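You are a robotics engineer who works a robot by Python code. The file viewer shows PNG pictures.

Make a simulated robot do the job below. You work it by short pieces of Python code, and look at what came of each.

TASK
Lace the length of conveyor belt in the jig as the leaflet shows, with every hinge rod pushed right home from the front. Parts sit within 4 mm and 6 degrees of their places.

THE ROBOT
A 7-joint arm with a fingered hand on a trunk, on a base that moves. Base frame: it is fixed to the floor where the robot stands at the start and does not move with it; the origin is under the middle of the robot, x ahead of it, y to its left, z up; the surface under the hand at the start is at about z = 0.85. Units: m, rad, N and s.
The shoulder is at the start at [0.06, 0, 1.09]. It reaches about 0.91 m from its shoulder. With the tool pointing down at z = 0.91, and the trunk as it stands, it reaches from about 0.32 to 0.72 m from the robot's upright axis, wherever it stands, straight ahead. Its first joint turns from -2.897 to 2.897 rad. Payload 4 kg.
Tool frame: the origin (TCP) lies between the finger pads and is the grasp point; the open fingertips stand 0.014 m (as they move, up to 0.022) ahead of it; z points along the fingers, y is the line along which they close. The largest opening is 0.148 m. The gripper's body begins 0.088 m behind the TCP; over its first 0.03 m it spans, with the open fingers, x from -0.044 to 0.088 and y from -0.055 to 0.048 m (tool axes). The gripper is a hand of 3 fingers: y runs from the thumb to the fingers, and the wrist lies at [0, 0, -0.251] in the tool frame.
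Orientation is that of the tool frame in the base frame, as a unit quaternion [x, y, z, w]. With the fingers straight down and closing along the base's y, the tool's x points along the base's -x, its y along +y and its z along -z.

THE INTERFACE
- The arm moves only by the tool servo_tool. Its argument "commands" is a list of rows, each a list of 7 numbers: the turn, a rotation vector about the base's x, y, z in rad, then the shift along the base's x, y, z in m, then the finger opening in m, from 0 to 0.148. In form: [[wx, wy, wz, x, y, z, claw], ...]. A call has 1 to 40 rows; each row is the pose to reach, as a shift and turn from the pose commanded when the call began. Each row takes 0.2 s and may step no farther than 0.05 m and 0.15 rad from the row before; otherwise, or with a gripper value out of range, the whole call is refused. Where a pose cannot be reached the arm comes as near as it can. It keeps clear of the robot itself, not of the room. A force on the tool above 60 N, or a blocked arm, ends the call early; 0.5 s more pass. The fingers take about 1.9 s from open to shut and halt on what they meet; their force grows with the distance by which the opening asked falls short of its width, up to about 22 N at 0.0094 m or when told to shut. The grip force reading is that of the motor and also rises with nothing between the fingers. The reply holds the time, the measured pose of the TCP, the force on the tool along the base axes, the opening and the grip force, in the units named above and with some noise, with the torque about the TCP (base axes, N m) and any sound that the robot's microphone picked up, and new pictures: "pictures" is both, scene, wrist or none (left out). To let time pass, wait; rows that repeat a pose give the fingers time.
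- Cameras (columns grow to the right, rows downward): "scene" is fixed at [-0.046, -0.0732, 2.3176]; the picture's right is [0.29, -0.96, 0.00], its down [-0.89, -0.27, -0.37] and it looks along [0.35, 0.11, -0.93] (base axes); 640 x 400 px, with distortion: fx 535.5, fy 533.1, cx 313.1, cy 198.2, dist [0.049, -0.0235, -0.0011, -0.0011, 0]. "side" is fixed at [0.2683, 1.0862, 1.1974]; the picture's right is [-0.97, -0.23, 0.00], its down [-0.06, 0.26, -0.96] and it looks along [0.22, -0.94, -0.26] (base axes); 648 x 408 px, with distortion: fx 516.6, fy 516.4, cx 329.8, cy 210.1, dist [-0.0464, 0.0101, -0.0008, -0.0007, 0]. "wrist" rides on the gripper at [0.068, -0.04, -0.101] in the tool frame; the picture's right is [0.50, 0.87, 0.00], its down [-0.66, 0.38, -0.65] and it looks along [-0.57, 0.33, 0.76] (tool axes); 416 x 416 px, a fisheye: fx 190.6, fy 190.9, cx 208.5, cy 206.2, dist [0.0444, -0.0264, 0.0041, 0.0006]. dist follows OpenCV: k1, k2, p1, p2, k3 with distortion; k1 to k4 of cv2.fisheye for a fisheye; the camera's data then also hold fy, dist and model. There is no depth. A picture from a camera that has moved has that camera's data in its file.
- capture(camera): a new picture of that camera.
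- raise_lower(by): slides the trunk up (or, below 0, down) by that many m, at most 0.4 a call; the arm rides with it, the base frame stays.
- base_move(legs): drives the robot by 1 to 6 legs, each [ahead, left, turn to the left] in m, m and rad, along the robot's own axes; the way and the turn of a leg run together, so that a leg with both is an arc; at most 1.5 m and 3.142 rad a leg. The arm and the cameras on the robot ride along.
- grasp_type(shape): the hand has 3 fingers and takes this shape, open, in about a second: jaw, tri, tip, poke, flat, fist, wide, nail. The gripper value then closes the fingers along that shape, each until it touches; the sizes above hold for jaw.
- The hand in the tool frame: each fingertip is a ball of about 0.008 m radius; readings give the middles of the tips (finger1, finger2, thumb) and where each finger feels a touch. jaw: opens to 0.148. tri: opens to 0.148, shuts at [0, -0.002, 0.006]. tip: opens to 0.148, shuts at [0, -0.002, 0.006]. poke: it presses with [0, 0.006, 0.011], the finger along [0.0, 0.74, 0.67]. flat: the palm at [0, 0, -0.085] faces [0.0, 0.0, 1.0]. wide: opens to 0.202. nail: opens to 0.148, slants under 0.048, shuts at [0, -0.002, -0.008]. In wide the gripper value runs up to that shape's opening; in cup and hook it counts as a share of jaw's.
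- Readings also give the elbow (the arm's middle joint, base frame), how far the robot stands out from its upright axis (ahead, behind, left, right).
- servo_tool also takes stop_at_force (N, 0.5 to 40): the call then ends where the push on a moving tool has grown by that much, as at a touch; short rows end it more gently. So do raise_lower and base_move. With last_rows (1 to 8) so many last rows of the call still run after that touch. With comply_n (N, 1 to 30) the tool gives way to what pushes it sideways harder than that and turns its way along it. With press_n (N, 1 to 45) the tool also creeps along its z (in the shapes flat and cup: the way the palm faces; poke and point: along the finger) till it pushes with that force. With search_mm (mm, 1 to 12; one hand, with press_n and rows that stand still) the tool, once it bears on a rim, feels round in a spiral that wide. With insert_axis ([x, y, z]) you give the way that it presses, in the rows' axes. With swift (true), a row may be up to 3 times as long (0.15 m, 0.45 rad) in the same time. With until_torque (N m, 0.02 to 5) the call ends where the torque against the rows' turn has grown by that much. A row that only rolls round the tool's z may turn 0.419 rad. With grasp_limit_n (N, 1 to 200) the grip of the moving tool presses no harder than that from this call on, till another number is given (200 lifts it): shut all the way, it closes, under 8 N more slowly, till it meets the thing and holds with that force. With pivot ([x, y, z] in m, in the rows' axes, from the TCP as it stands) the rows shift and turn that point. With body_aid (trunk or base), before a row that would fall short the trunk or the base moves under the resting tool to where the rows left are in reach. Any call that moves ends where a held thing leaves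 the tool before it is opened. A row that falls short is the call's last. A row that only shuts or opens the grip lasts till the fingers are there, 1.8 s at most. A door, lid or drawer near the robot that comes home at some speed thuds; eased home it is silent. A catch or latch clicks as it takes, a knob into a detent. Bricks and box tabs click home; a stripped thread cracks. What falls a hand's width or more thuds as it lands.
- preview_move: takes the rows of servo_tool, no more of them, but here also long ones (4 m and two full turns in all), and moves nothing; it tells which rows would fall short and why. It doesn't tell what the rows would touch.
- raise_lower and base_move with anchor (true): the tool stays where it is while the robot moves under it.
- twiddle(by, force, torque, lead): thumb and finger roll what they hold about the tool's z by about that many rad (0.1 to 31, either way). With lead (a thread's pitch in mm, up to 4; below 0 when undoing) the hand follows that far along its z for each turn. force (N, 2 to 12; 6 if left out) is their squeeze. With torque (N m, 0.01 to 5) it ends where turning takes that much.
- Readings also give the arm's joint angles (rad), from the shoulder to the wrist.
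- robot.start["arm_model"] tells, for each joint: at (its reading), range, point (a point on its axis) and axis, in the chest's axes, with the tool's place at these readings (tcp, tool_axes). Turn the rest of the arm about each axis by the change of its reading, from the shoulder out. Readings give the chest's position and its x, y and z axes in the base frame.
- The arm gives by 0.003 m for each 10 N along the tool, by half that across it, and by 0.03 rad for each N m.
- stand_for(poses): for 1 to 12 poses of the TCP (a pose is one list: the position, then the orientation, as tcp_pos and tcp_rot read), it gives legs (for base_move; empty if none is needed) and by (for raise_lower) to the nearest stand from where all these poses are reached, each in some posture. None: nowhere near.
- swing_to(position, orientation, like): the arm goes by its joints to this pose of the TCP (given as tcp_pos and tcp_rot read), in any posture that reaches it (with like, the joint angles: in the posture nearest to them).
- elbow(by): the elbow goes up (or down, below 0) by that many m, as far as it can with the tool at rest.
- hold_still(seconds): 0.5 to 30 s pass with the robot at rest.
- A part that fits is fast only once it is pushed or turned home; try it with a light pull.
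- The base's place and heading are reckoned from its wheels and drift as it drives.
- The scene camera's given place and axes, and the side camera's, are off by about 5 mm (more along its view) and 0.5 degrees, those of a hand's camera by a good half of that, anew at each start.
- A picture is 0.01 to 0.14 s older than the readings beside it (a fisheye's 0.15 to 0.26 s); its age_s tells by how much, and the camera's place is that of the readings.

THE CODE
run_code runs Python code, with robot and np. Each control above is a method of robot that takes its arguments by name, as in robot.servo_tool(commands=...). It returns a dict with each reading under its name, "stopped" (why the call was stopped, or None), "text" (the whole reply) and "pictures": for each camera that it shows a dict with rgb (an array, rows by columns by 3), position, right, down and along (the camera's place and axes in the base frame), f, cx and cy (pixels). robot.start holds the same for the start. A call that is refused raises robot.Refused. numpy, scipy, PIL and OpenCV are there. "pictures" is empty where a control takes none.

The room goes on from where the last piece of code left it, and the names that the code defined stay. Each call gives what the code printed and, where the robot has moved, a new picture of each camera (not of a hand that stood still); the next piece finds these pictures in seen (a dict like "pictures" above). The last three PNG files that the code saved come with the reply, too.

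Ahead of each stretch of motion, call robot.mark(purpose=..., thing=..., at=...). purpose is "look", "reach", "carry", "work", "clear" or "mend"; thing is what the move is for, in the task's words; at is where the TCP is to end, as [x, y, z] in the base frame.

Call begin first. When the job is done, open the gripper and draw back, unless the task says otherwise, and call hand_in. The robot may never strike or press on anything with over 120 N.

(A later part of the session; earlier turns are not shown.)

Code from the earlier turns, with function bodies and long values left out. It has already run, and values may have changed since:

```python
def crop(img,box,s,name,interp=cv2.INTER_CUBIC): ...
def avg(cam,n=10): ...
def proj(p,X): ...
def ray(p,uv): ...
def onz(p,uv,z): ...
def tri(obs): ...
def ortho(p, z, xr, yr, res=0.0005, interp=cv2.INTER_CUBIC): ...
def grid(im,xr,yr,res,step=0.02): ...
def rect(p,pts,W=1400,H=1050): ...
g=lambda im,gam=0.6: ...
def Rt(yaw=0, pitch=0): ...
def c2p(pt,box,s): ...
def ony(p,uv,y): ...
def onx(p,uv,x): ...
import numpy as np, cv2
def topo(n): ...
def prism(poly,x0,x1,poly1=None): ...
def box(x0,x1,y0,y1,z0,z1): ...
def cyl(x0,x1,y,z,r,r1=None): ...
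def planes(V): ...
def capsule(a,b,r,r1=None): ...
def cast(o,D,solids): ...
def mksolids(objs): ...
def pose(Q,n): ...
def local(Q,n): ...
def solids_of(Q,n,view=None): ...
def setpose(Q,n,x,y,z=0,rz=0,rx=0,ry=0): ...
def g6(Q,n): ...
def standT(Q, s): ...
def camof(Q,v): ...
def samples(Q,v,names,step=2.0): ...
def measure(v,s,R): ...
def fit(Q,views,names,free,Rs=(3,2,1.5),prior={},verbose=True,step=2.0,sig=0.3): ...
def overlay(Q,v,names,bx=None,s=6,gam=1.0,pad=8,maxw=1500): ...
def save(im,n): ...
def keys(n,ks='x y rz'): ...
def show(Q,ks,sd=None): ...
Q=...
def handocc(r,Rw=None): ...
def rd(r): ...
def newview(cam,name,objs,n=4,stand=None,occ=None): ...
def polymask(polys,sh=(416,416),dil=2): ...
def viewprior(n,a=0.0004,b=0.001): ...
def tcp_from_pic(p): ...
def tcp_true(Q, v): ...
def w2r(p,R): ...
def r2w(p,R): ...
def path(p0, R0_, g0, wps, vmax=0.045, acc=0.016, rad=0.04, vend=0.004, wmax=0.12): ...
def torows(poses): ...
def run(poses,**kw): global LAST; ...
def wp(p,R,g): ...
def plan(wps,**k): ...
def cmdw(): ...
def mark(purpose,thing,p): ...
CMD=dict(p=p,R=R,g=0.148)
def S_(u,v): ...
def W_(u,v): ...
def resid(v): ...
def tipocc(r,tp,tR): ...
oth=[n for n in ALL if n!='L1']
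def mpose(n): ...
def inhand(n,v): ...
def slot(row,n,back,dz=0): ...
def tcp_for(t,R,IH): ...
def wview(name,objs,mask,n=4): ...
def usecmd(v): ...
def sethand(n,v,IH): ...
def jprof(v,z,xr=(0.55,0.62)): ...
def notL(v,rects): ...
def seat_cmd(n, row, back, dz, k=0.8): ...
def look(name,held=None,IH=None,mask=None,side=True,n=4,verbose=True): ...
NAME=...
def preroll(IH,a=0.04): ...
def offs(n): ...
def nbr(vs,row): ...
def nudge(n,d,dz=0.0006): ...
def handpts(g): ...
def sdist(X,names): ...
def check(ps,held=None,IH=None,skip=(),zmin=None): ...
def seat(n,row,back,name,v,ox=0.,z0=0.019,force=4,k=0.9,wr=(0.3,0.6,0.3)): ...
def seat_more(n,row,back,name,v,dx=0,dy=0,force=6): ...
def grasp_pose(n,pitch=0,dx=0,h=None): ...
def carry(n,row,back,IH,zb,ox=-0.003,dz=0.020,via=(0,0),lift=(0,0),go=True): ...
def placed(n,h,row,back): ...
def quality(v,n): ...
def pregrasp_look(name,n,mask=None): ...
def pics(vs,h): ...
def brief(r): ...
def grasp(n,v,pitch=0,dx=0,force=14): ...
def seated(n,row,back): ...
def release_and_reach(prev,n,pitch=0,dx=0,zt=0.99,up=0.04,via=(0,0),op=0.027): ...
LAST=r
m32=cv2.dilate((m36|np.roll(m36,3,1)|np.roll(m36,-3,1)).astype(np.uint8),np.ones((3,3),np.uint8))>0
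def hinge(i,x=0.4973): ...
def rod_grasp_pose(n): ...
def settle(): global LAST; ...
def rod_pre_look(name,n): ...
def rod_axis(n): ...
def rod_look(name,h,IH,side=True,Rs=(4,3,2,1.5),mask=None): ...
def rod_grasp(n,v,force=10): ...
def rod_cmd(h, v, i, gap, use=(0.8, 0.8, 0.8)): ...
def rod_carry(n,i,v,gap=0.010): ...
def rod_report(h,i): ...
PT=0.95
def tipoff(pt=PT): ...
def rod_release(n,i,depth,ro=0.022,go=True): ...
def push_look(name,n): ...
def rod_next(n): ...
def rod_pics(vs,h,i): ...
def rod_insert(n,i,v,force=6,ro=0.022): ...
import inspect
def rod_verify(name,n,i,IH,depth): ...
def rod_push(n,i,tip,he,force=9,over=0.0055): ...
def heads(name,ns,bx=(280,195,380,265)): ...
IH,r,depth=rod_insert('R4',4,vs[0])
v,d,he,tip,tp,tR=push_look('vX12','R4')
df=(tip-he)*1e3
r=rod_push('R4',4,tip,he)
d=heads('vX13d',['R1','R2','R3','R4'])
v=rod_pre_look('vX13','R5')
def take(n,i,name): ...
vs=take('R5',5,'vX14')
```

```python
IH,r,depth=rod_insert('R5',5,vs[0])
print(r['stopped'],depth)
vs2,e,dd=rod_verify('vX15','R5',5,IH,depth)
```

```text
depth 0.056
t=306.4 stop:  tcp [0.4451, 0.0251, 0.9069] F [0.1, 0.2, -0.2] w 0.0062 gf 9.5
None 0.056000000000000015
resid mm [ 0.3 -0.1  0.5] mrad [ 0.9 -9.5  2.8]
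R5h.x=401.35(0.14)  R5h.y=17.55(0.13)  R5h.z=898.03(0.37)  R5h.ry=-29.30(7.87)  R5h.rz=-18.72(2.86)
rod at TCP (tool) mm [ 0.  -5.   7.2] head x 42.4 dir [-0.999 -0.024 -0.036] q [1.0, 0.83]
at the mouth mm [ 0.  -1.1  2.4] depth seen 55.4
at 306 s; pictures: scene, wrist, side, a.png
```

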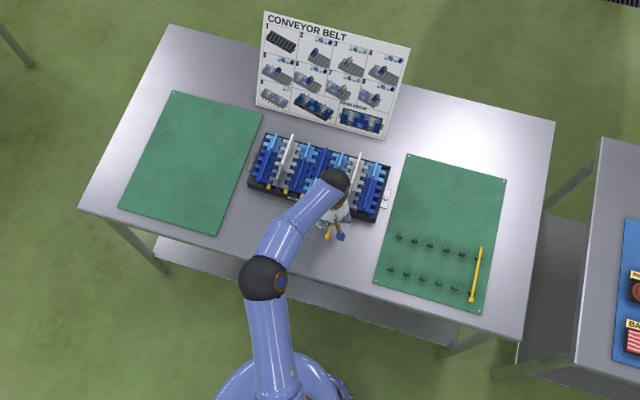

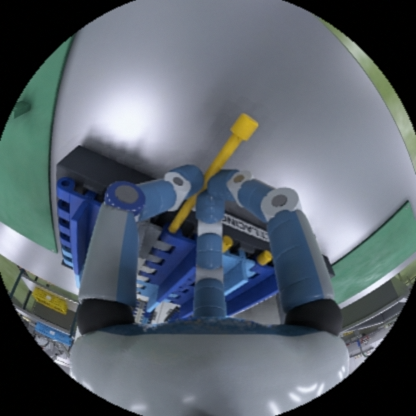

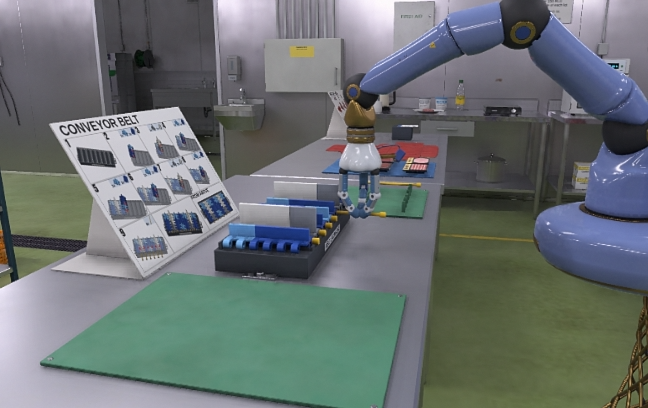

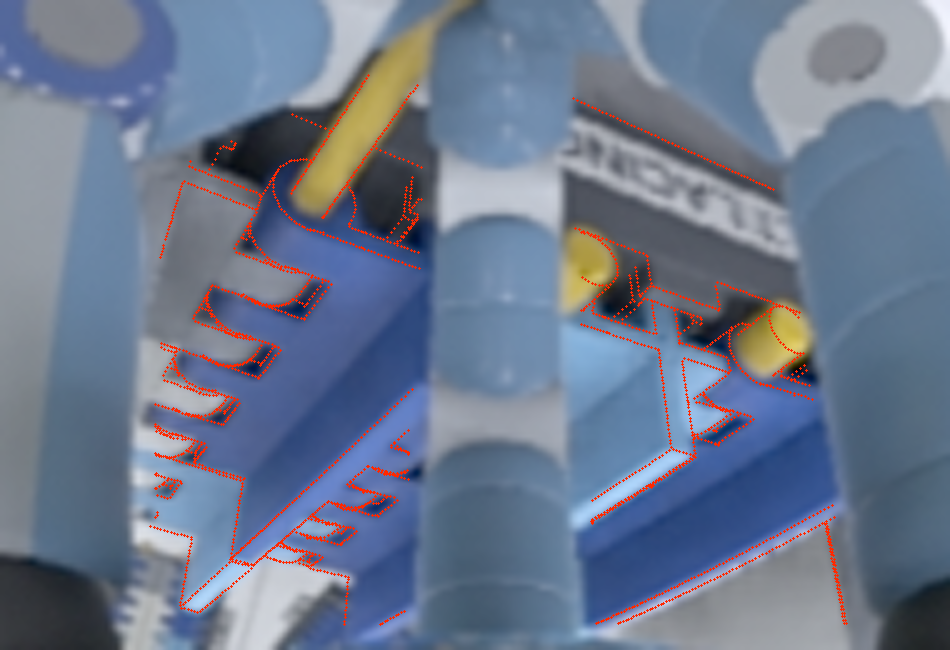

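```python
rod_release('R5',5,depth)
v,d,he,tip,tp,tR=push_look('vX16','R5')
df=(tip-he)*1e3
assert abs(df[1])<2.5 and abs(df[2])<4.5 and df[0]<-11 and quality(d,'R5')>0.6
r=rod_push('R5',5,tip,he)
print(r['stopped'])
setpose(Q,'R5',*hinge(5,0.499),rz=Q['J.rz'])
```

```text
t=307.4 stop:  tcp [0.4449, 0.0251, 0.9072] F [0.0, 0.1, 0.5] w 0.023 gf 0.1
clear: hand 6.4 mm (B4) 13 rows
clear: hand 2.8 mm (R5) 11 rows
every row is in reach
t=310.6 stop:  tcp [0.3681, 0.0171, 0.8958] F [-0.2, 0.0, 0.2] w 0.0 gf 10.3
[[0.0055, 0.0041, 0.0059], [-0.0065, 0.0039, 0.0053], [0.0001, -0.0054, 0.0061]] 0.0 10.0
resid mm [1.2 0.8 0.7] mrad [-4.9 -8.1 -4.8]
R5.x=402.35(1.21)  R5.y=17.50(0.37)  R5.z=895.34(0.35)  R5.ry=-21.39(7.65)  R5.rz=-4.65(6.03)
head end [0.3903 0.0176 0.8951] far tip [0.3763 0.018  0.8979] diff mm [-13.9   0.5   2.9] q 0.87
t=316.9 stop:  tcp [0.4714, 0.0157, 0.8968] F [-6.8, -0.7, 0.9] w 0.0 gf 19.4
[[0.0059, 0.0031, 0.0061], [-0.0051, 0.0029, 0.0062], [0.0001, -0.0054, 0.0061]] None [-0.01, -0.03, -0.02] 27 rows
ball x at 0.4827, would be 0.4772 at home
None
at 317 s; pictures: scene, wrist, side
```

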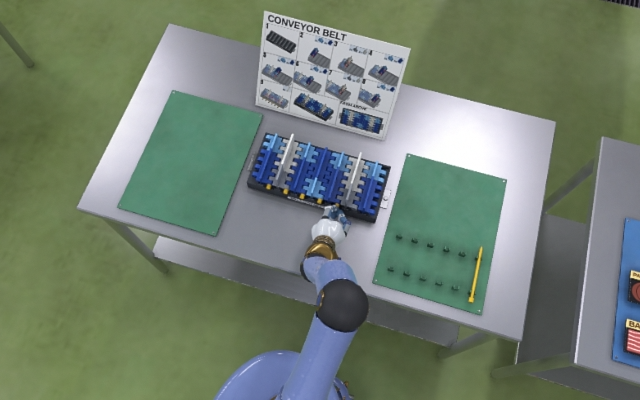

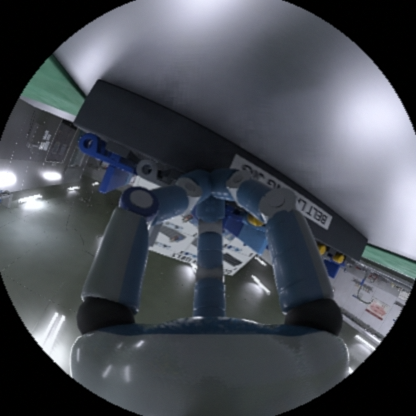

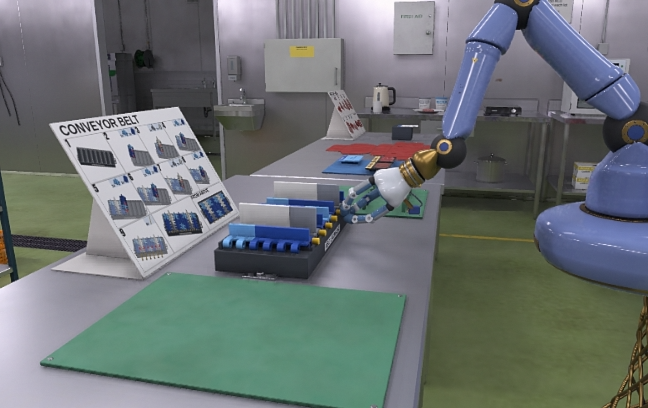

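```python
rod_next('R6')
d=heads('vX17d',['R1','R2','R3','R4','R5'],bx=(280,190,380,260))
v=rod_pre_look('vX17','R6')
```

```text
clear: hand 14.3 mm (R6) 13 rows
t=320.3 stop:  tcp [0.3962, -0.3938, 0.9076] F [0.4, 0.2, 0.3] w 0.0316 gf 0.0
R1.x=499.74(0.82)
R2.x=499.47(0.97)
R3.x=499.18(0.74)
R4.x=500.01(0.92)
R5.x=499.12(1.02)
resid mm [ 0.8 -0.   3. ] mrad [-3.7 -7.3 -3.5]
R6 moved mm/mrad [-0.5  0.1  0.   0.   0.  -2.3] quality 1.00
at 321 s; pictures: scene, wrist, side, b.png
```

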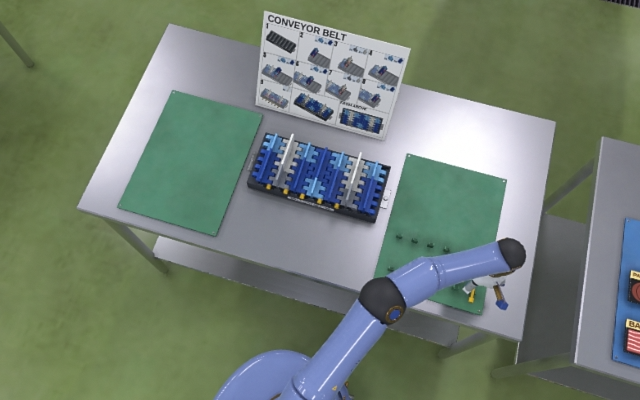

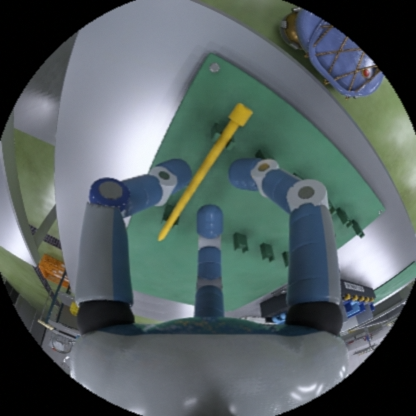

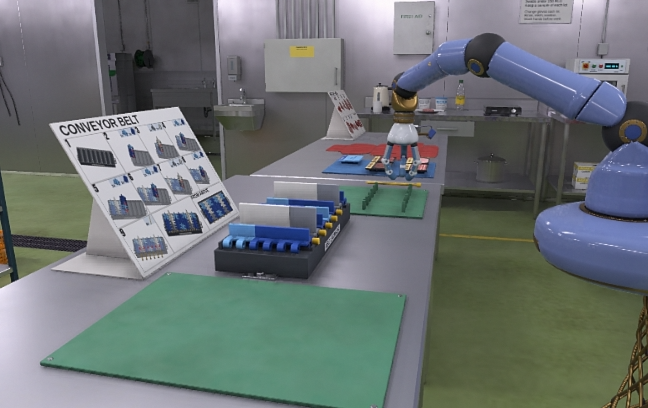

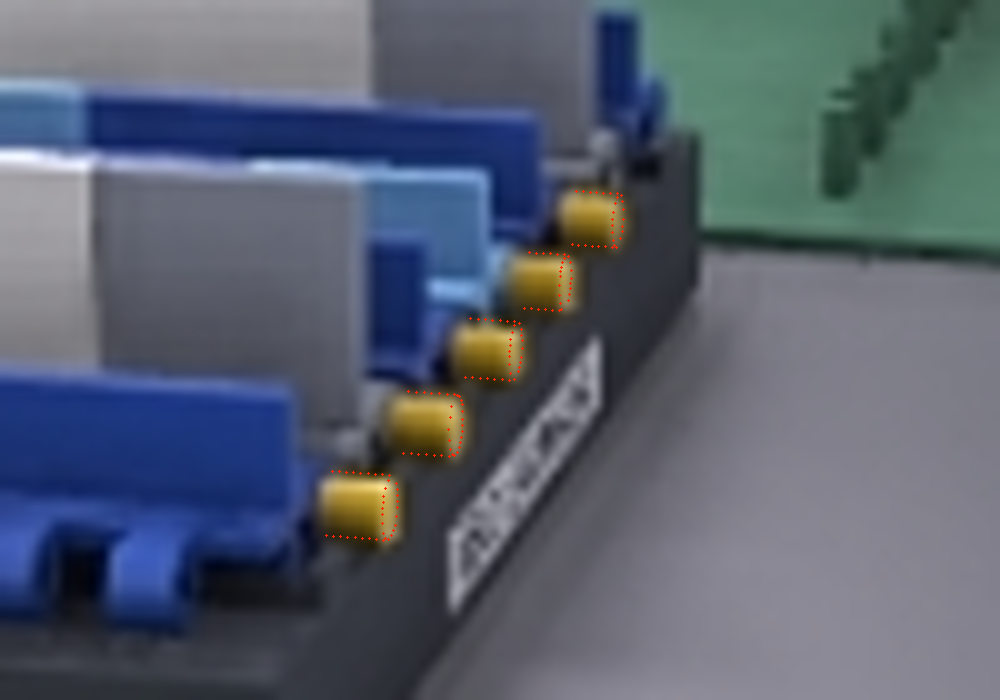

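```python
exec(inspect.getsource(rod_grasp).replace('[0.5,0.7,0.6]','[0.5,0.7,0.9]'))
vs=take('R6',6,'vX18')
```

```text
clear: hand 10.8 mm (MR) 3 rows
t=323.4 stop:  tcp [0.3949, -0.3919, 0.8834] F [0.1, -0.4, 0.1] w 0.0105 gf 10.3
[[0.0119, 0.006, 0.0058], [-0.0083, 0.0045, 0.0066], [0.0006, -0.0148, 0.0064]] [None, [-0.0081, -0.0026, 0.006], [-0.0001, -0.0085, 0.0068]]
resid mm [-0.2 -0.2  1.4] mrad [-1.9 -9.  -1.9]
R6h.x=348.69(0.20)  R6h.y=-399.81(0.28)  R6h.z=877.53(0.85)  R6h.ry=0.39(6.04)  R6h.rz=-18.72(2.15)
rod at TCP (tool) mm [ 0.  -4.2  5.6] head x 42.8 dir [-1.    -0.012  0.009] q [0.97]
0.0105 10.3
Traceback (most recent call last):
  File "code92", line 2, in <module>
    vs=take('R6',6,'vX18')
  File "code88", line 6, in take
    assert 0.003<LAST['gripper_width']<0.01 and LAST['grasp_force']>5
           ^^^^^^^^^^^^^^^^^^^^^^^^^^^^^^^^^^^^^^^^^^^^^^^^^^^^^^^^^^
AssertionError
at 323 s; pictures: scene, wrist, side
```

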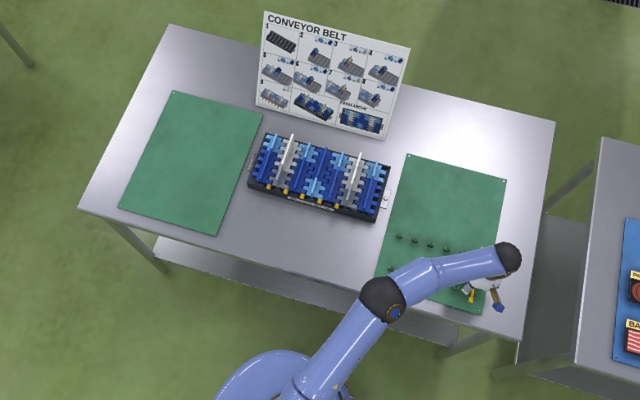

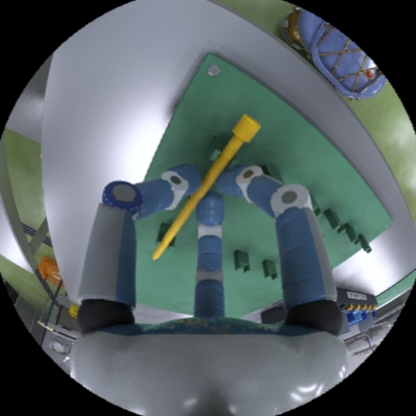

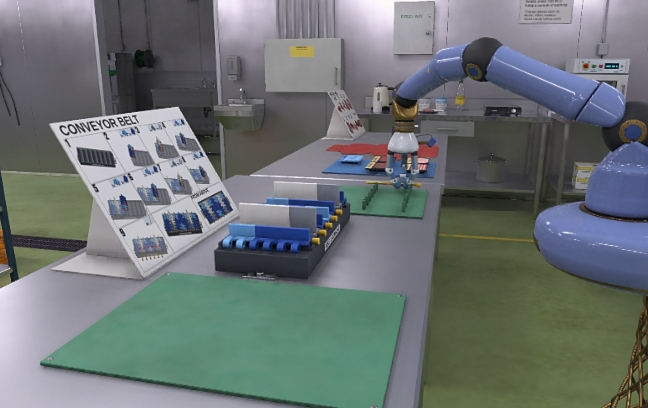

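```python
settle(); print(LAST['fingertips'],LAST.get('touch'),LAST['gripper_width'],LAST['grasp_force'])
vs=rod_look('vX19','R6h',None,side=False)
save(crop(vs[0]['img'] if 'img' in vs[0] else vs[0]['rgb'],(130,100,290,270),6),'a.png') if False else None
```

```text
[[0.0058, 0.0044, 0.0041], [-0.0063, 0.0037, 0.0044], [-0.0003, -0.0132, 0.0045]] [[0.0038, 0.0014, 0.0045], [-0.0025, 0.001, 0.0039], [-0.0005, -0.008, 0.0048]] 0.0106 9.9
resid mm [-0.3 -0.4  1.4] mrad [-1.9 -8.8 -2.1]
R6h.x=348.60(0.18)  R6h.y=-399.96(0.27)  R6h.z=879.19(0.80)  R6h.ry=6.52(5.84)  R6h.rz=-15.96(2.12)
rod at TCP (tool) mm [ 0.  -4.1  4.3] head x 42.8 dir [-1.    -0.009  0.015] q [1.0]
at 324 s; pictures: scene, wrist, side
```

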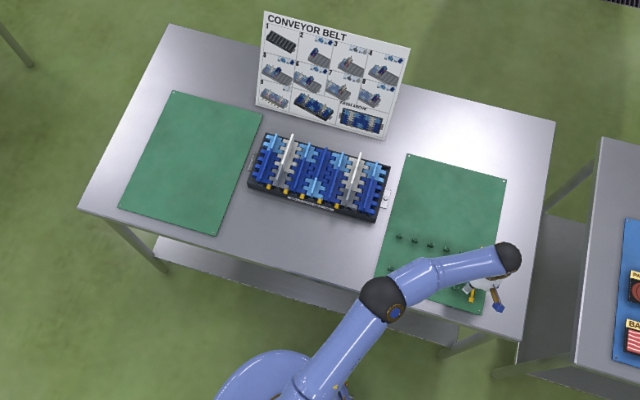

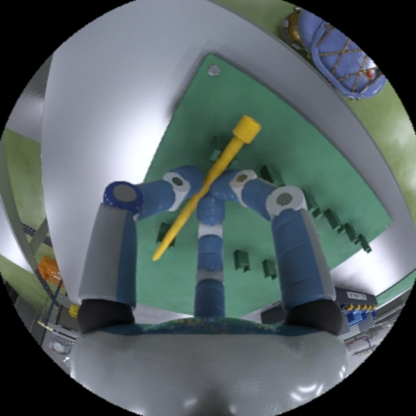

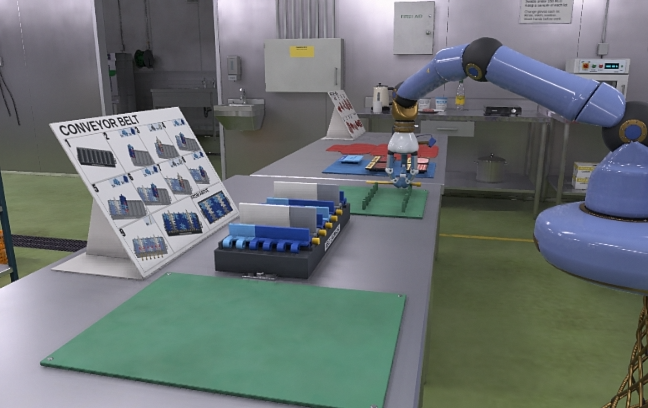

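```python
IH=rod_carry('R6',6,vs[0])
vs=rod_look('vX20','R6h',IH,Rs=(7,5,3,2,1.5)); rod_report('R6h',6); rod_pics(vs,'R6h',6)
save(overlay(Q,vs[1],['R6h'],bx=(310,185,430,245),s=9),'b.png')
```

```text
clear: hand 13.2 mm (MR), part 7.9 mm (J at [ 0.487 -0.034  0.896]) 13 rows
t=326.9 stop:  tcp [0.3817, -0.0276, 0.9029] F [0.0, 0.3, -0.8] w 0.0101 gf 9.9
[[0.006, 0.0044, 0.0029], [-0.0049, 0.0041, 0.0037], [-0.0003, -0.0132, 0.0045]] 0.0101 9.9
resid mm [ 3.  -1.1 -0.7] mrad [-1.  -9.4  3.7]
R6h.x=338.92(0.13)  R6h.y=-35.36(0.14)  R6h.z=899.17(0.38)  R6h.ry=23.25(3.53)  R6h.rz=6.08(1.40)
rod at TCP (tool) mm [ 0.  -4.4  3.8] head x 43.0 dir [-0.999 -0.006  0.039] q [0.98, 0.73]
tip - hole mm [-7.1 -0.5 -2.8] dir mrad (yaw,up) 8.4 -23.2
at 327 s; pictures: scene, wrist, side, a.png, b.png
```

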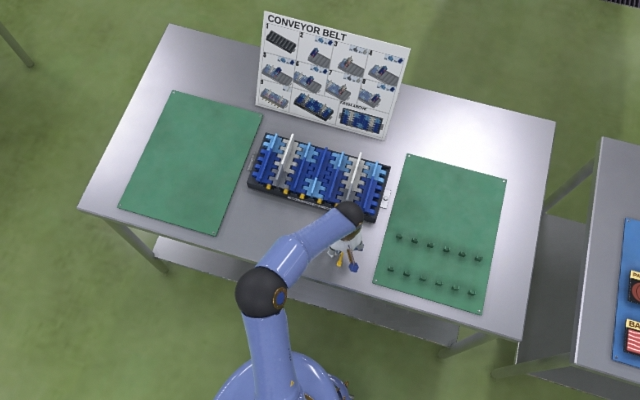

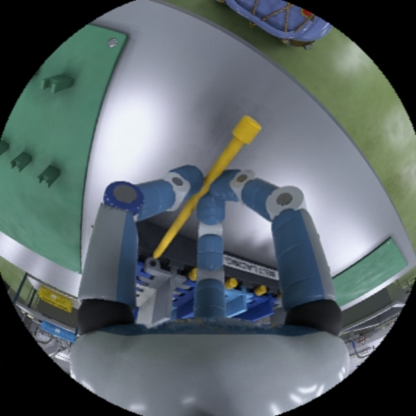

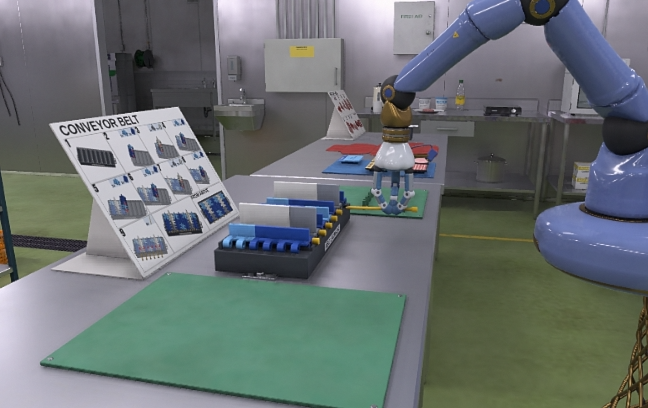

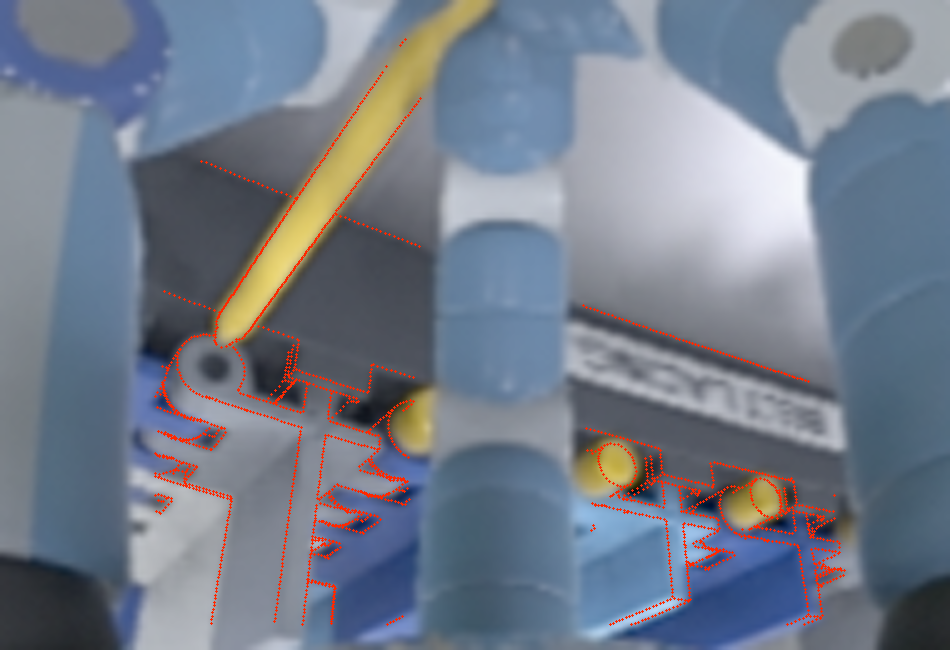

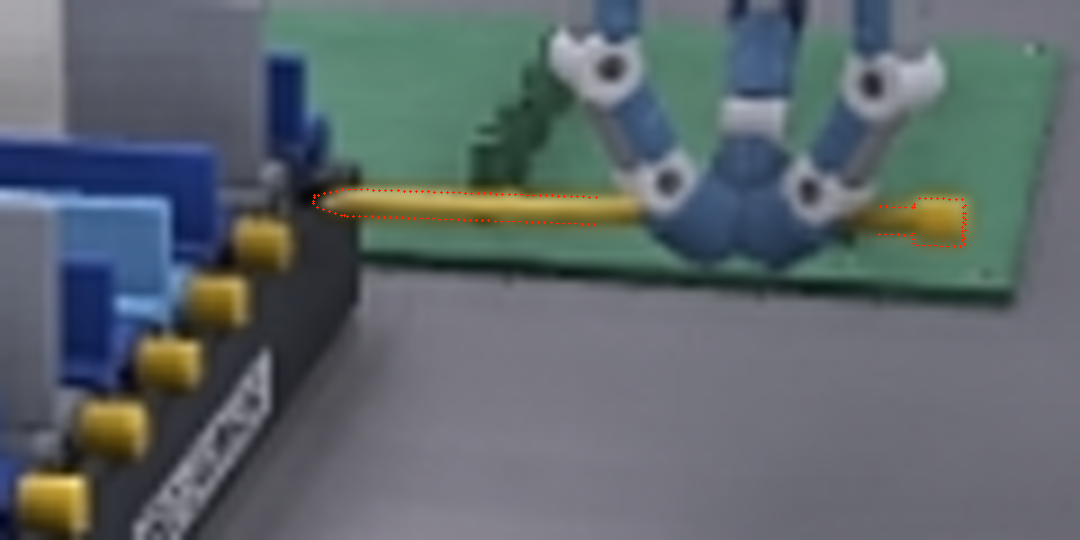

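```python
IH,r,depth=rod_insert('R6',6,vs[0])
print(r['stopped'],depth)
vs2,e,dd=rod_verify('vX21','R6',6,IH,depth)
```

```text
depth 0.053
t=330.8 stop:  tcp [0.4406, -0.0239, 0.9048] F [0.1, -0.5, -0.4] w 0.0101 gf 9.2
None 0.05300000000000001
resid mm [0.3 0.8 1.4] mrad [ -1.9 -11.6   2.4]
R6h.x=396.84(0.13)  R6h.y=-31.50(0.16)  R6h.z=901.33(0.42)  R6h.ry=-7.20(7.64)  R6h.rz=-27.69(2.94)
rod at TCP (tool) mm [ 0.  -5.   2.4] head x 42.9 dir [-0.999 -0.03   0.034] q [0.99, 0.72]
at the mouth mm [ 0.  -0.3  3.6] depth seen 50.9
at 331 s; pictures: scene, wrist, side, a.png
```

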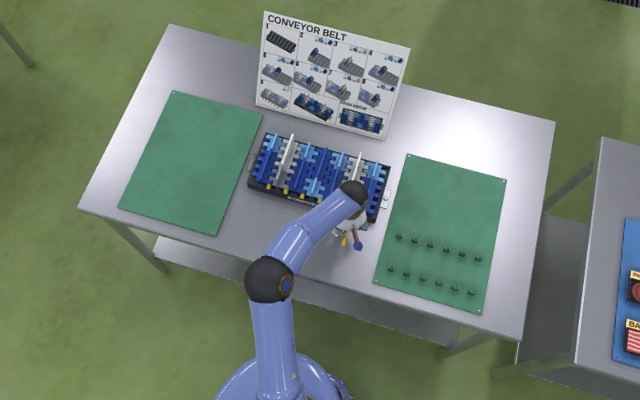

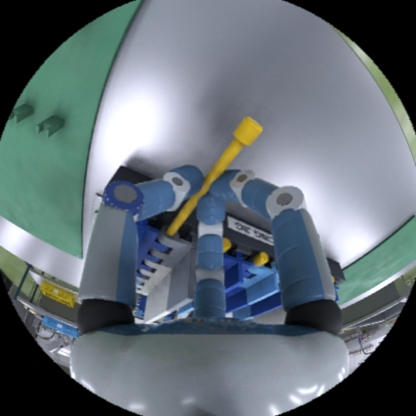

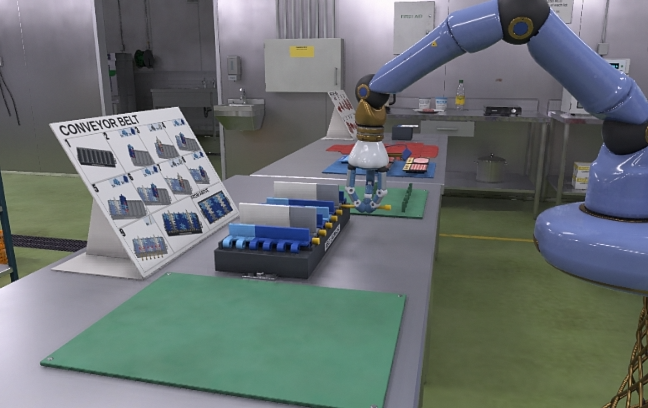

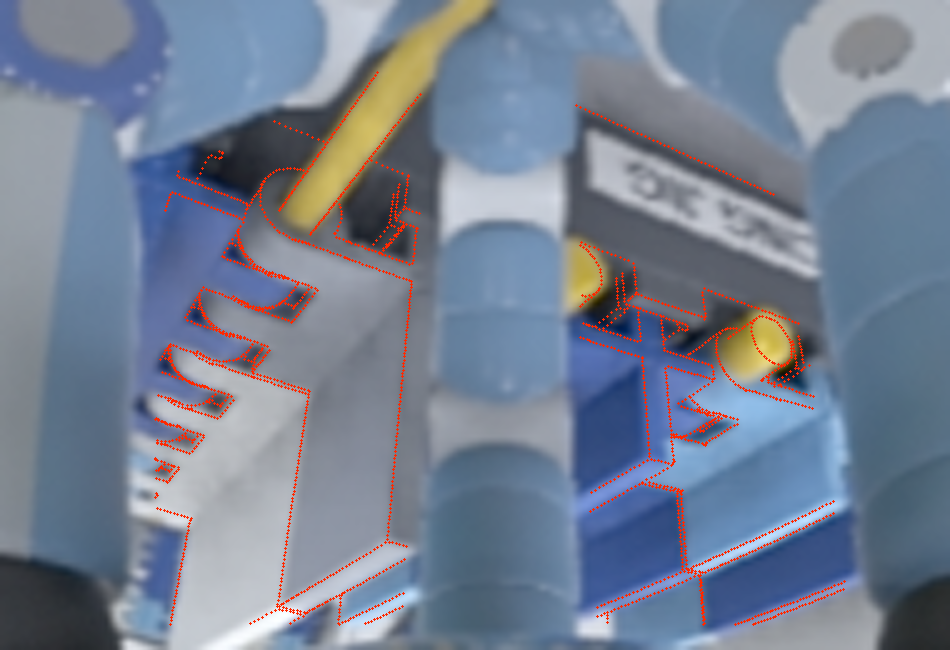

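```python
rod_release('R6',6,0.0515)
v,d,he,tip,tp,tR=push_look('vX22','R6')
df=(tip-he)*1e3
save(overlay(Q,d,['R6'],bx=(320,180,440,240),s=9),'b.png')
assert abs(df[1])<2.5 and abs(df[2])<4.5 and df[0]<-11 and quality(d,'R6')>0.6
r=rod_push('R6',6,tip,he)
print(r['stopped'])
setpose(Q,'R6',*hinge(6,0.499),rz=Q['J.rz'])
```

```text
t=332.3 stop:  tcp [0.4407, -0.0239, 0.905] F [0.3, 0.5, 0.2] w 0.0222 gf 0.0
clear: hand 5.8 mm (G2) 12 rows
clear: hand 2.8 mm (R6) 10 rows
would fall short: row 10, 11, 12 (row 10: joint 4 at its end (1 is at the shoulder); short by 0.004 m and 0.017 rad; the last pose is in reach with the trunk moved by 0.05 m; with body_aid the robot looks for a place from which the rows are in reach)
Traceback (most recent call last):
  File "code96", line 1, in <module>
    rod_release('R6',6,0.0515)
    ~~~~~~~~~~~^^^^^^^^^^^^^^^
  File "code65", line 14, in rod_release
    assert c1>0.002 and c2>0.002 and 'every row' in pv
           ^^^^^^^^^^^^^^^^^^^^^^^^^^^^^^^^^^^^^^^^^^^
AssertionError
at 332 s; pictures: scene, wrist, side
```

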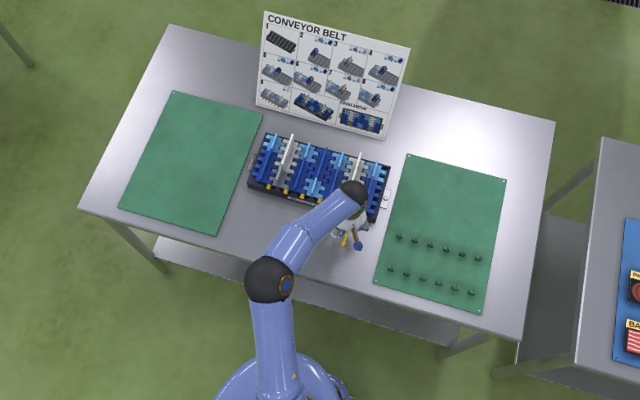

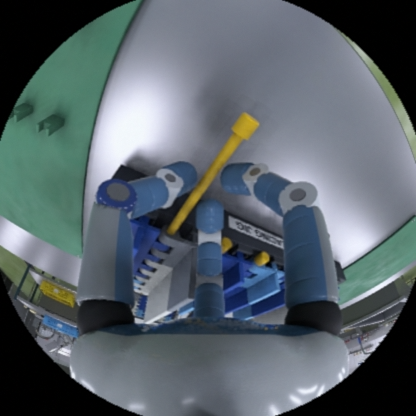

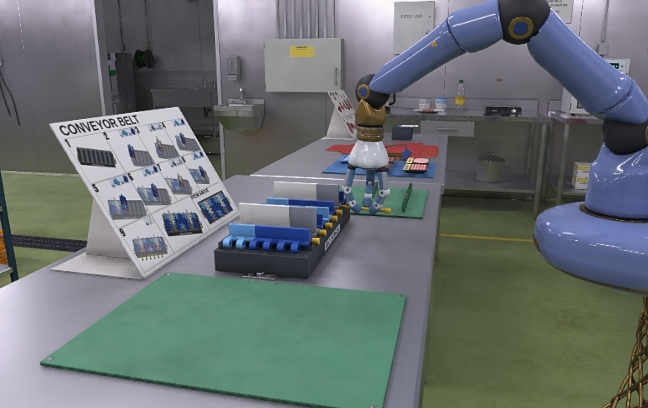

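```python
print(PT)
def try_pt(pt,i=6,n='R6',depth=0.0515,ro=0.022):
    global PT
    PT=pt
    cp,cR=cmdw(); hx=hinge(i)[0]+depth-Q['rl']
    Rp=Rt(Q['J.rz'],PT); st=hinge(i,hx-Q['hl'])-[0.008+0.007,0,0.001]-tipoff()
    ps=plan([wp(cp+[-0.004,0,0.026],cR,ro),wp([st[0]+0.004,st[1],cp[2]+0.028],Rt(Q['J.rz'],min(0.8,pt-0.13)),0),wp(st+[-0.006,0,0.008],Rp,0),wp(st,Rp,0)],rad=0.015,wmax=0.14)
    c1=check(ps,skip=[n]); seq=ps[2:]; old=dict(CMD); CMD.update(p=ps[1][0],R=ps[1][1],g=ps[1][2]); c2=check(seq); CMD.update(old)
    print(pt,robot.preview_move(commands=torows(ps))['text'].split('\n')[0])
    en=hinge(i,0.499-Q['hl'])-[0.008,0,0]-tipoff(); hp,rad=handpts(0.0)
    dd=sdist(Rp.apply(hp)+en,[a for a in oth if a!=n]); print('end clearance mm',round((dd[0].min()-rad)*1e3,1))
    return ps,st,c1,c2
for pt in (0.9,0.85,0.8): try_pt(pt)
PT=0.95
Rp=Rt(Q['J.rz'],PT); en=hinge(6,0.499-Q['hl'])-[0.008,0,0]-tipoff(); hp,rad=handpts(0.0); print((sdist(Rp.apply(hp)+en,[a for a in oth if a!='R6'])[0].min()-rad)*1e3)
```

```text
0.95
clear: hand 5.8 mm (G2) 12 rows
clear: hand 2.4 mm (R6) 10 rows
0.9 would fall short: row 11 (row 11: joint 4 at its end (1 is at the shoulder); short by 0.006 m and 0.017 rad; another posture of the arm reaches the last pose; with body_aid the robot looks for a place from which the rows are in reach)
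end clearance mm 3.7
clear: hand 5.7 mm (G2) 12 rows
clear: hand 1.9 mm (R6) 10 rows
0.85 every row is in reach
end clearance mm 3.2
clear: hand 5.8 mm (G2) 11 rows
clear: hand 1.5 mm (R6) 9 rows
0.8 every row is in reach
end clearance mm 2.9
4.086536885715499
at 332 s; pictures: scene, wrist, side
```

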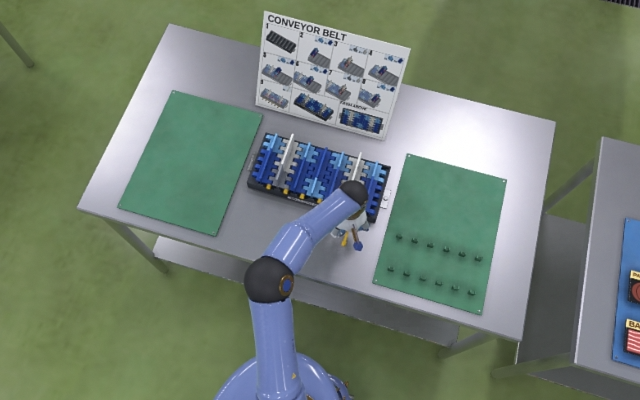

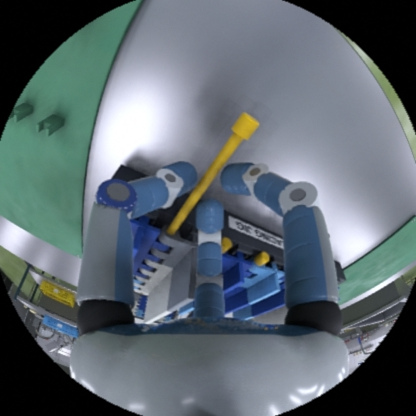

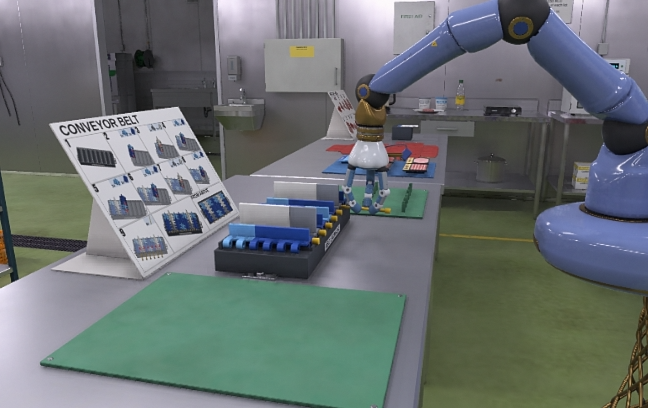

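```python
pt=0.85; i=6; n='R6'; ro=0.022
cp,cR=cmdw(); hx=hinge(i)[0]+0.0515-Q['rl']
Rp=Rt(Q['J.rz'],pt); st=hinge(i,hx-Q['hl'])-[0.008+0.007,0,0.0015]-tipoff(pt)
ps=plan([wp(cp+[-0.004,0,0.026],cR,ro),wp([st[0]+0.004,st[1],cp[2]+0.029],Rt(Q['J.rz'],0.72),0),wp(st+[-0.006,0,0.008],Rp,0),wp(st,Rp,0)],rad=0.015,wmax=0.14)
c1=check(ps,skip=[n]); seq=ps[2:]; old=dict(CMD); CMD.update(p=ps[1][0],R=ps[1][1],g=ps[1][2]); c2=check(seq); CMD.update(old)
pv=robot.preview_move(commands=torows(ps))['text'].split('\n')[0]; print(pv)
assert c1>0.002 and c2>0.0012 and 'every row' in pv
mark('reach',NAME['R'],st); run(ps); settle()
v,d,he,tip,tp,tR=push_look('vX23','R6')
df=(tip-he)*1e3
save(overlay(Q,d,['R6'],bx=(320,180,440,240),s=9),'b.png')
assert abs(df[1])<2.5 and abs(df[2])<4.5 and df[0]<-11 and quality(d,'R6')>0.6
r=rod_push('R6',6,tip,he)
print(r['stopped'])
setpose(Q,'R6',*hinge(6,0.499),rz=Q['J.rz'])
```

```text
clear: hand 5.7 mm (G2) 12 rows
clear: hand 2.1 mm (R6) 10 rows
every row is in reach
t=335.5 stop:  tcp [0.3653, -0.0349, 0.8964] F [0.1, 0.4, -0.1] w 0.0 gf 10.4
resid mm [ 1.4 -0.   0.9] mrad [-6.5 -3.2 -4.1]
R6.x=397.34(1.79)  R6.y=-32.62(0.36)  R6.z=896.61(0.43)  R6.ry=-12.02(7.97)  R6.rz=-0.80(5.78)
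head end [ 0.3852 -0.0326  0.8965] far tip [ 0.372  -0.0329  0.8967] diff mm [-13.2  -0.2   0.3] q 0.77
t=342.1 stop:  tcp [0.4726, -0.0357, 0.8983] F [-8.0, 0.0, 0.4] w 0.0 gf 19.9
[[0.0056, 0.0033, 0.0065], [-0.0042, 0.0045, 0.0063], [-0.0005, -0.0043, 0.0058]] None [-0.02, 0.01, 0.01] 28 rows
ball x at 0.4827, would be 0.4772 at home
None
at 342 s; pictures: scene, wrist, side, b.png
```

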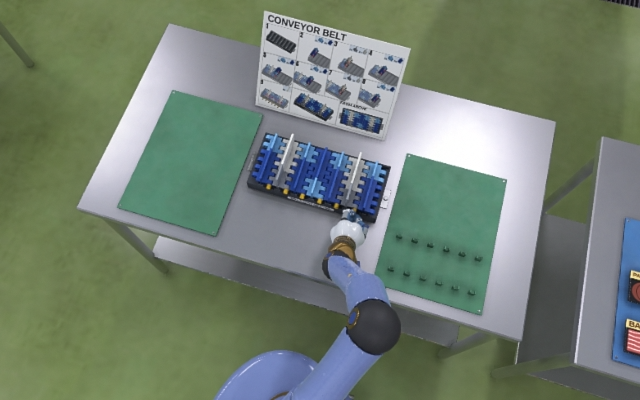

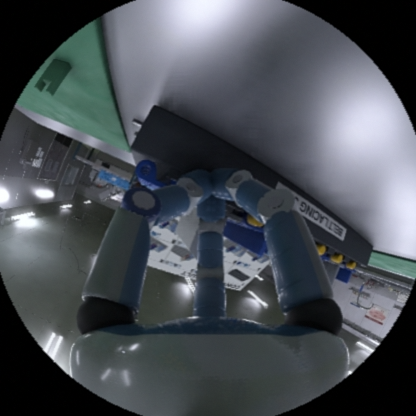

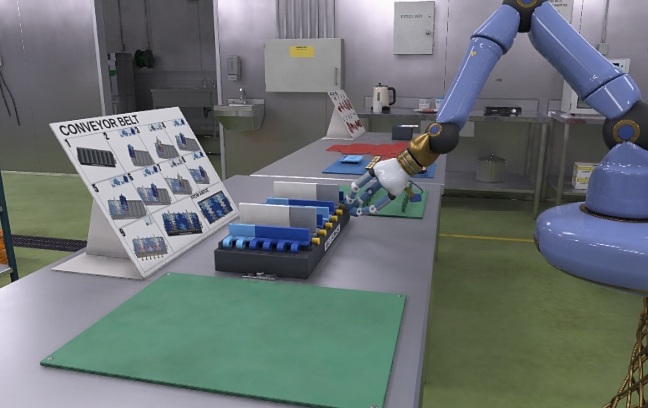

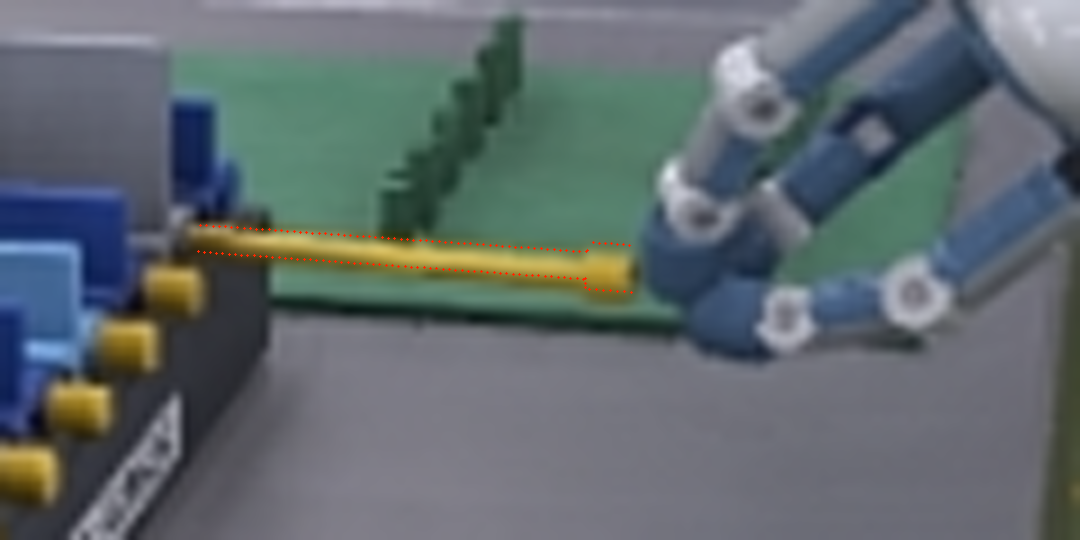

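```python
cp,cR=cmdw(); fin=np.array([0.385,-0.06,1.0])
ps=plan([wp(cp+[-0.028,0,0.008],cR,0),wp([0.41,-0.045,0.95],Rt(0,0.55),0.03),wp(fin,Rt(0,0.3),0.09)],rad=0.025,wmax=0.12)
old=dict(CMD); CMD.update(p=ps[1][0],R=ps[1][1],g=ps[1][2]); c=check(ps[2:]); CMD.update(old)
pv=robot.preview_move(commands=torows(ps))['text'].split('\n')[0]; print(pv); assert c>0.003 and 'every row' in pv
mark('clear',NAME['R'],fin); run(ps); settle()
d=heads('vX24d',['R1','R2','R3','R4','R5','R6'],bx=(280,190,380,260))
s=newview('scene','vX24s',oth,8)
print(s.keys())
```

```text
clear: hand 25.1 mm (R6) 8 rows
every row is in reach
t=344.9 stop:  tcp [0.3868, -0.0563, 1.0015] F [-0.7, 0.6, -0.5] w 0.086 gf 0.0
R1.x=500.09(0.88)
R2.x=499.77(0.82)
R3.x=501.88(1.77)
R4.x=499.71(1.25)
R5.x=498.47(0.95)
R6.x=498.79(0.97)
dict_keys(['name', 'cam', 'p', 'objs', 'occ'])
at 345 s; pictures: scene, wrist, side, b.png
```

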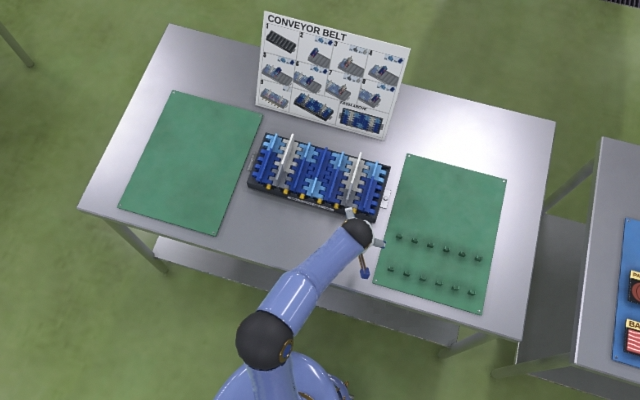

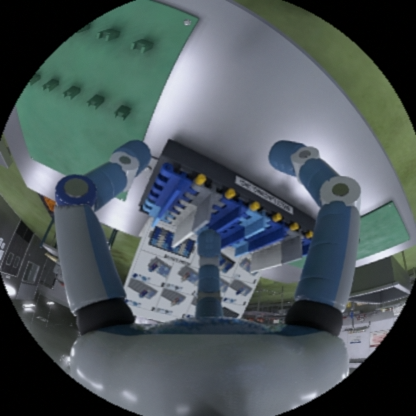

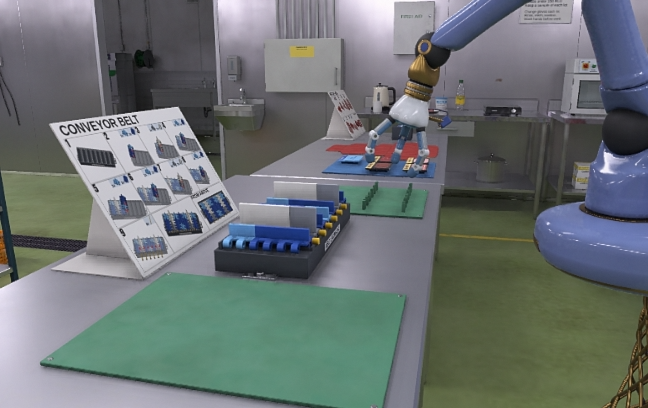

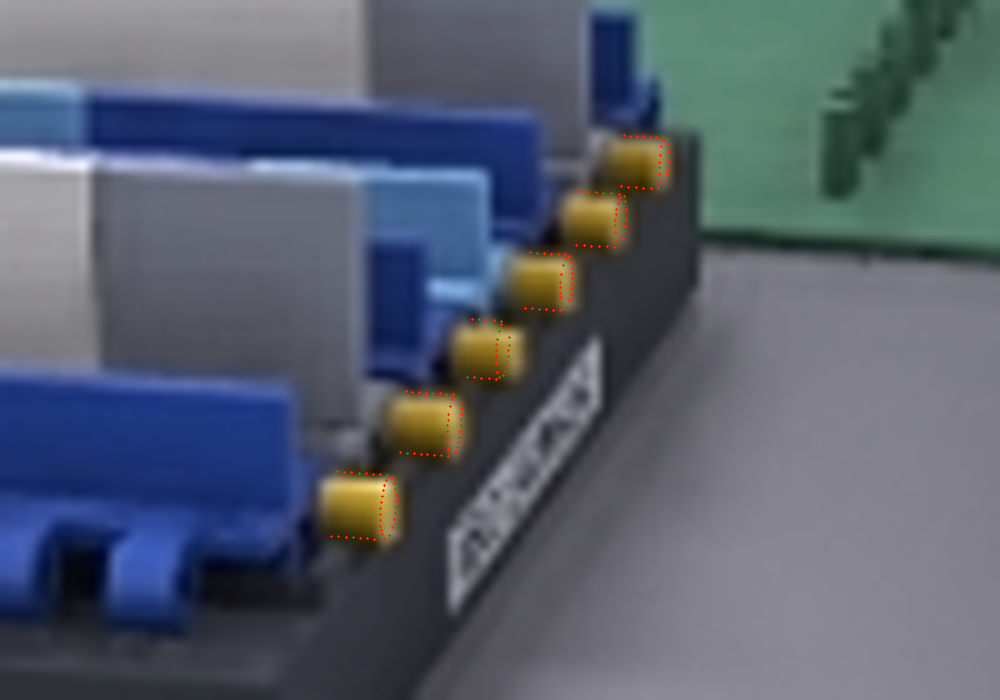

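```python
from PIL import Image
def avg(cam,n=10): return np.mean([robot.capture(camera=cam)['pictures'][cam]['rgb'].astype(float) for _ in range(n)],0)
def big(a,bx,s,g=0.8):
    a=(255*(a/255)**g).astype(np.uint8); im=Image.fromarray(a).crop(bx); return im.resize((im.width*s,im.height*s),Image.LANCZOS)
S=avg('scene'); W=avg('wrist')
big(S,(235,70,405,230),7).save('a.png'); big(W,(125,130,325,290),6).rotate(180).save('b.png')
v=wview('vX25',oth,m32,4) if False else None
import copy
Q2=copy.deepcopy(Q)
for n in [a for a in oth if a[0] in 'LBWG']:
    old=g6(Q2,n); ks=keys(n,'x y z'); sd=fit(Q2,[s,d],[n],ks,Rs=(2,1.5),prior={k:(Q2[k],0.003) for k in ks},verbose=False)
    print(n,'shift mm',((g6(Q2,n)-old)[:3]*1e3).round(1))
```

```text
L1 shift mm [0.2 1.1 0.2]
B1 shift mm [-0.   0.5 -0.7]
W1 shift mm [-0.1  0.3  0.2]
G1 shift mm [0.7 0.4 0.1]
L3 shift mm [0.7 0.8 0.1]
B2 shift mm [ 1.4  0.4 -1.8]
B3 shift mm [ 0.7 -0.2  0.1]
L4 shift mm [ 1.3  0.8 -0.1]
L5 shift mm [0.1 0.4 0.7]
B4 shift mm [ 1.9 -0.7 -2.5]
W2 shift mm [-0.3  0.6  0.6]
G2 shift mm [ 2.   1.  -2.2]
L2 shift mm [0.5 0.1 0. ]
B5 shift mm [ 1.4  0.8 -1.4]
at 345 s; pictures: a.png, b.png
```

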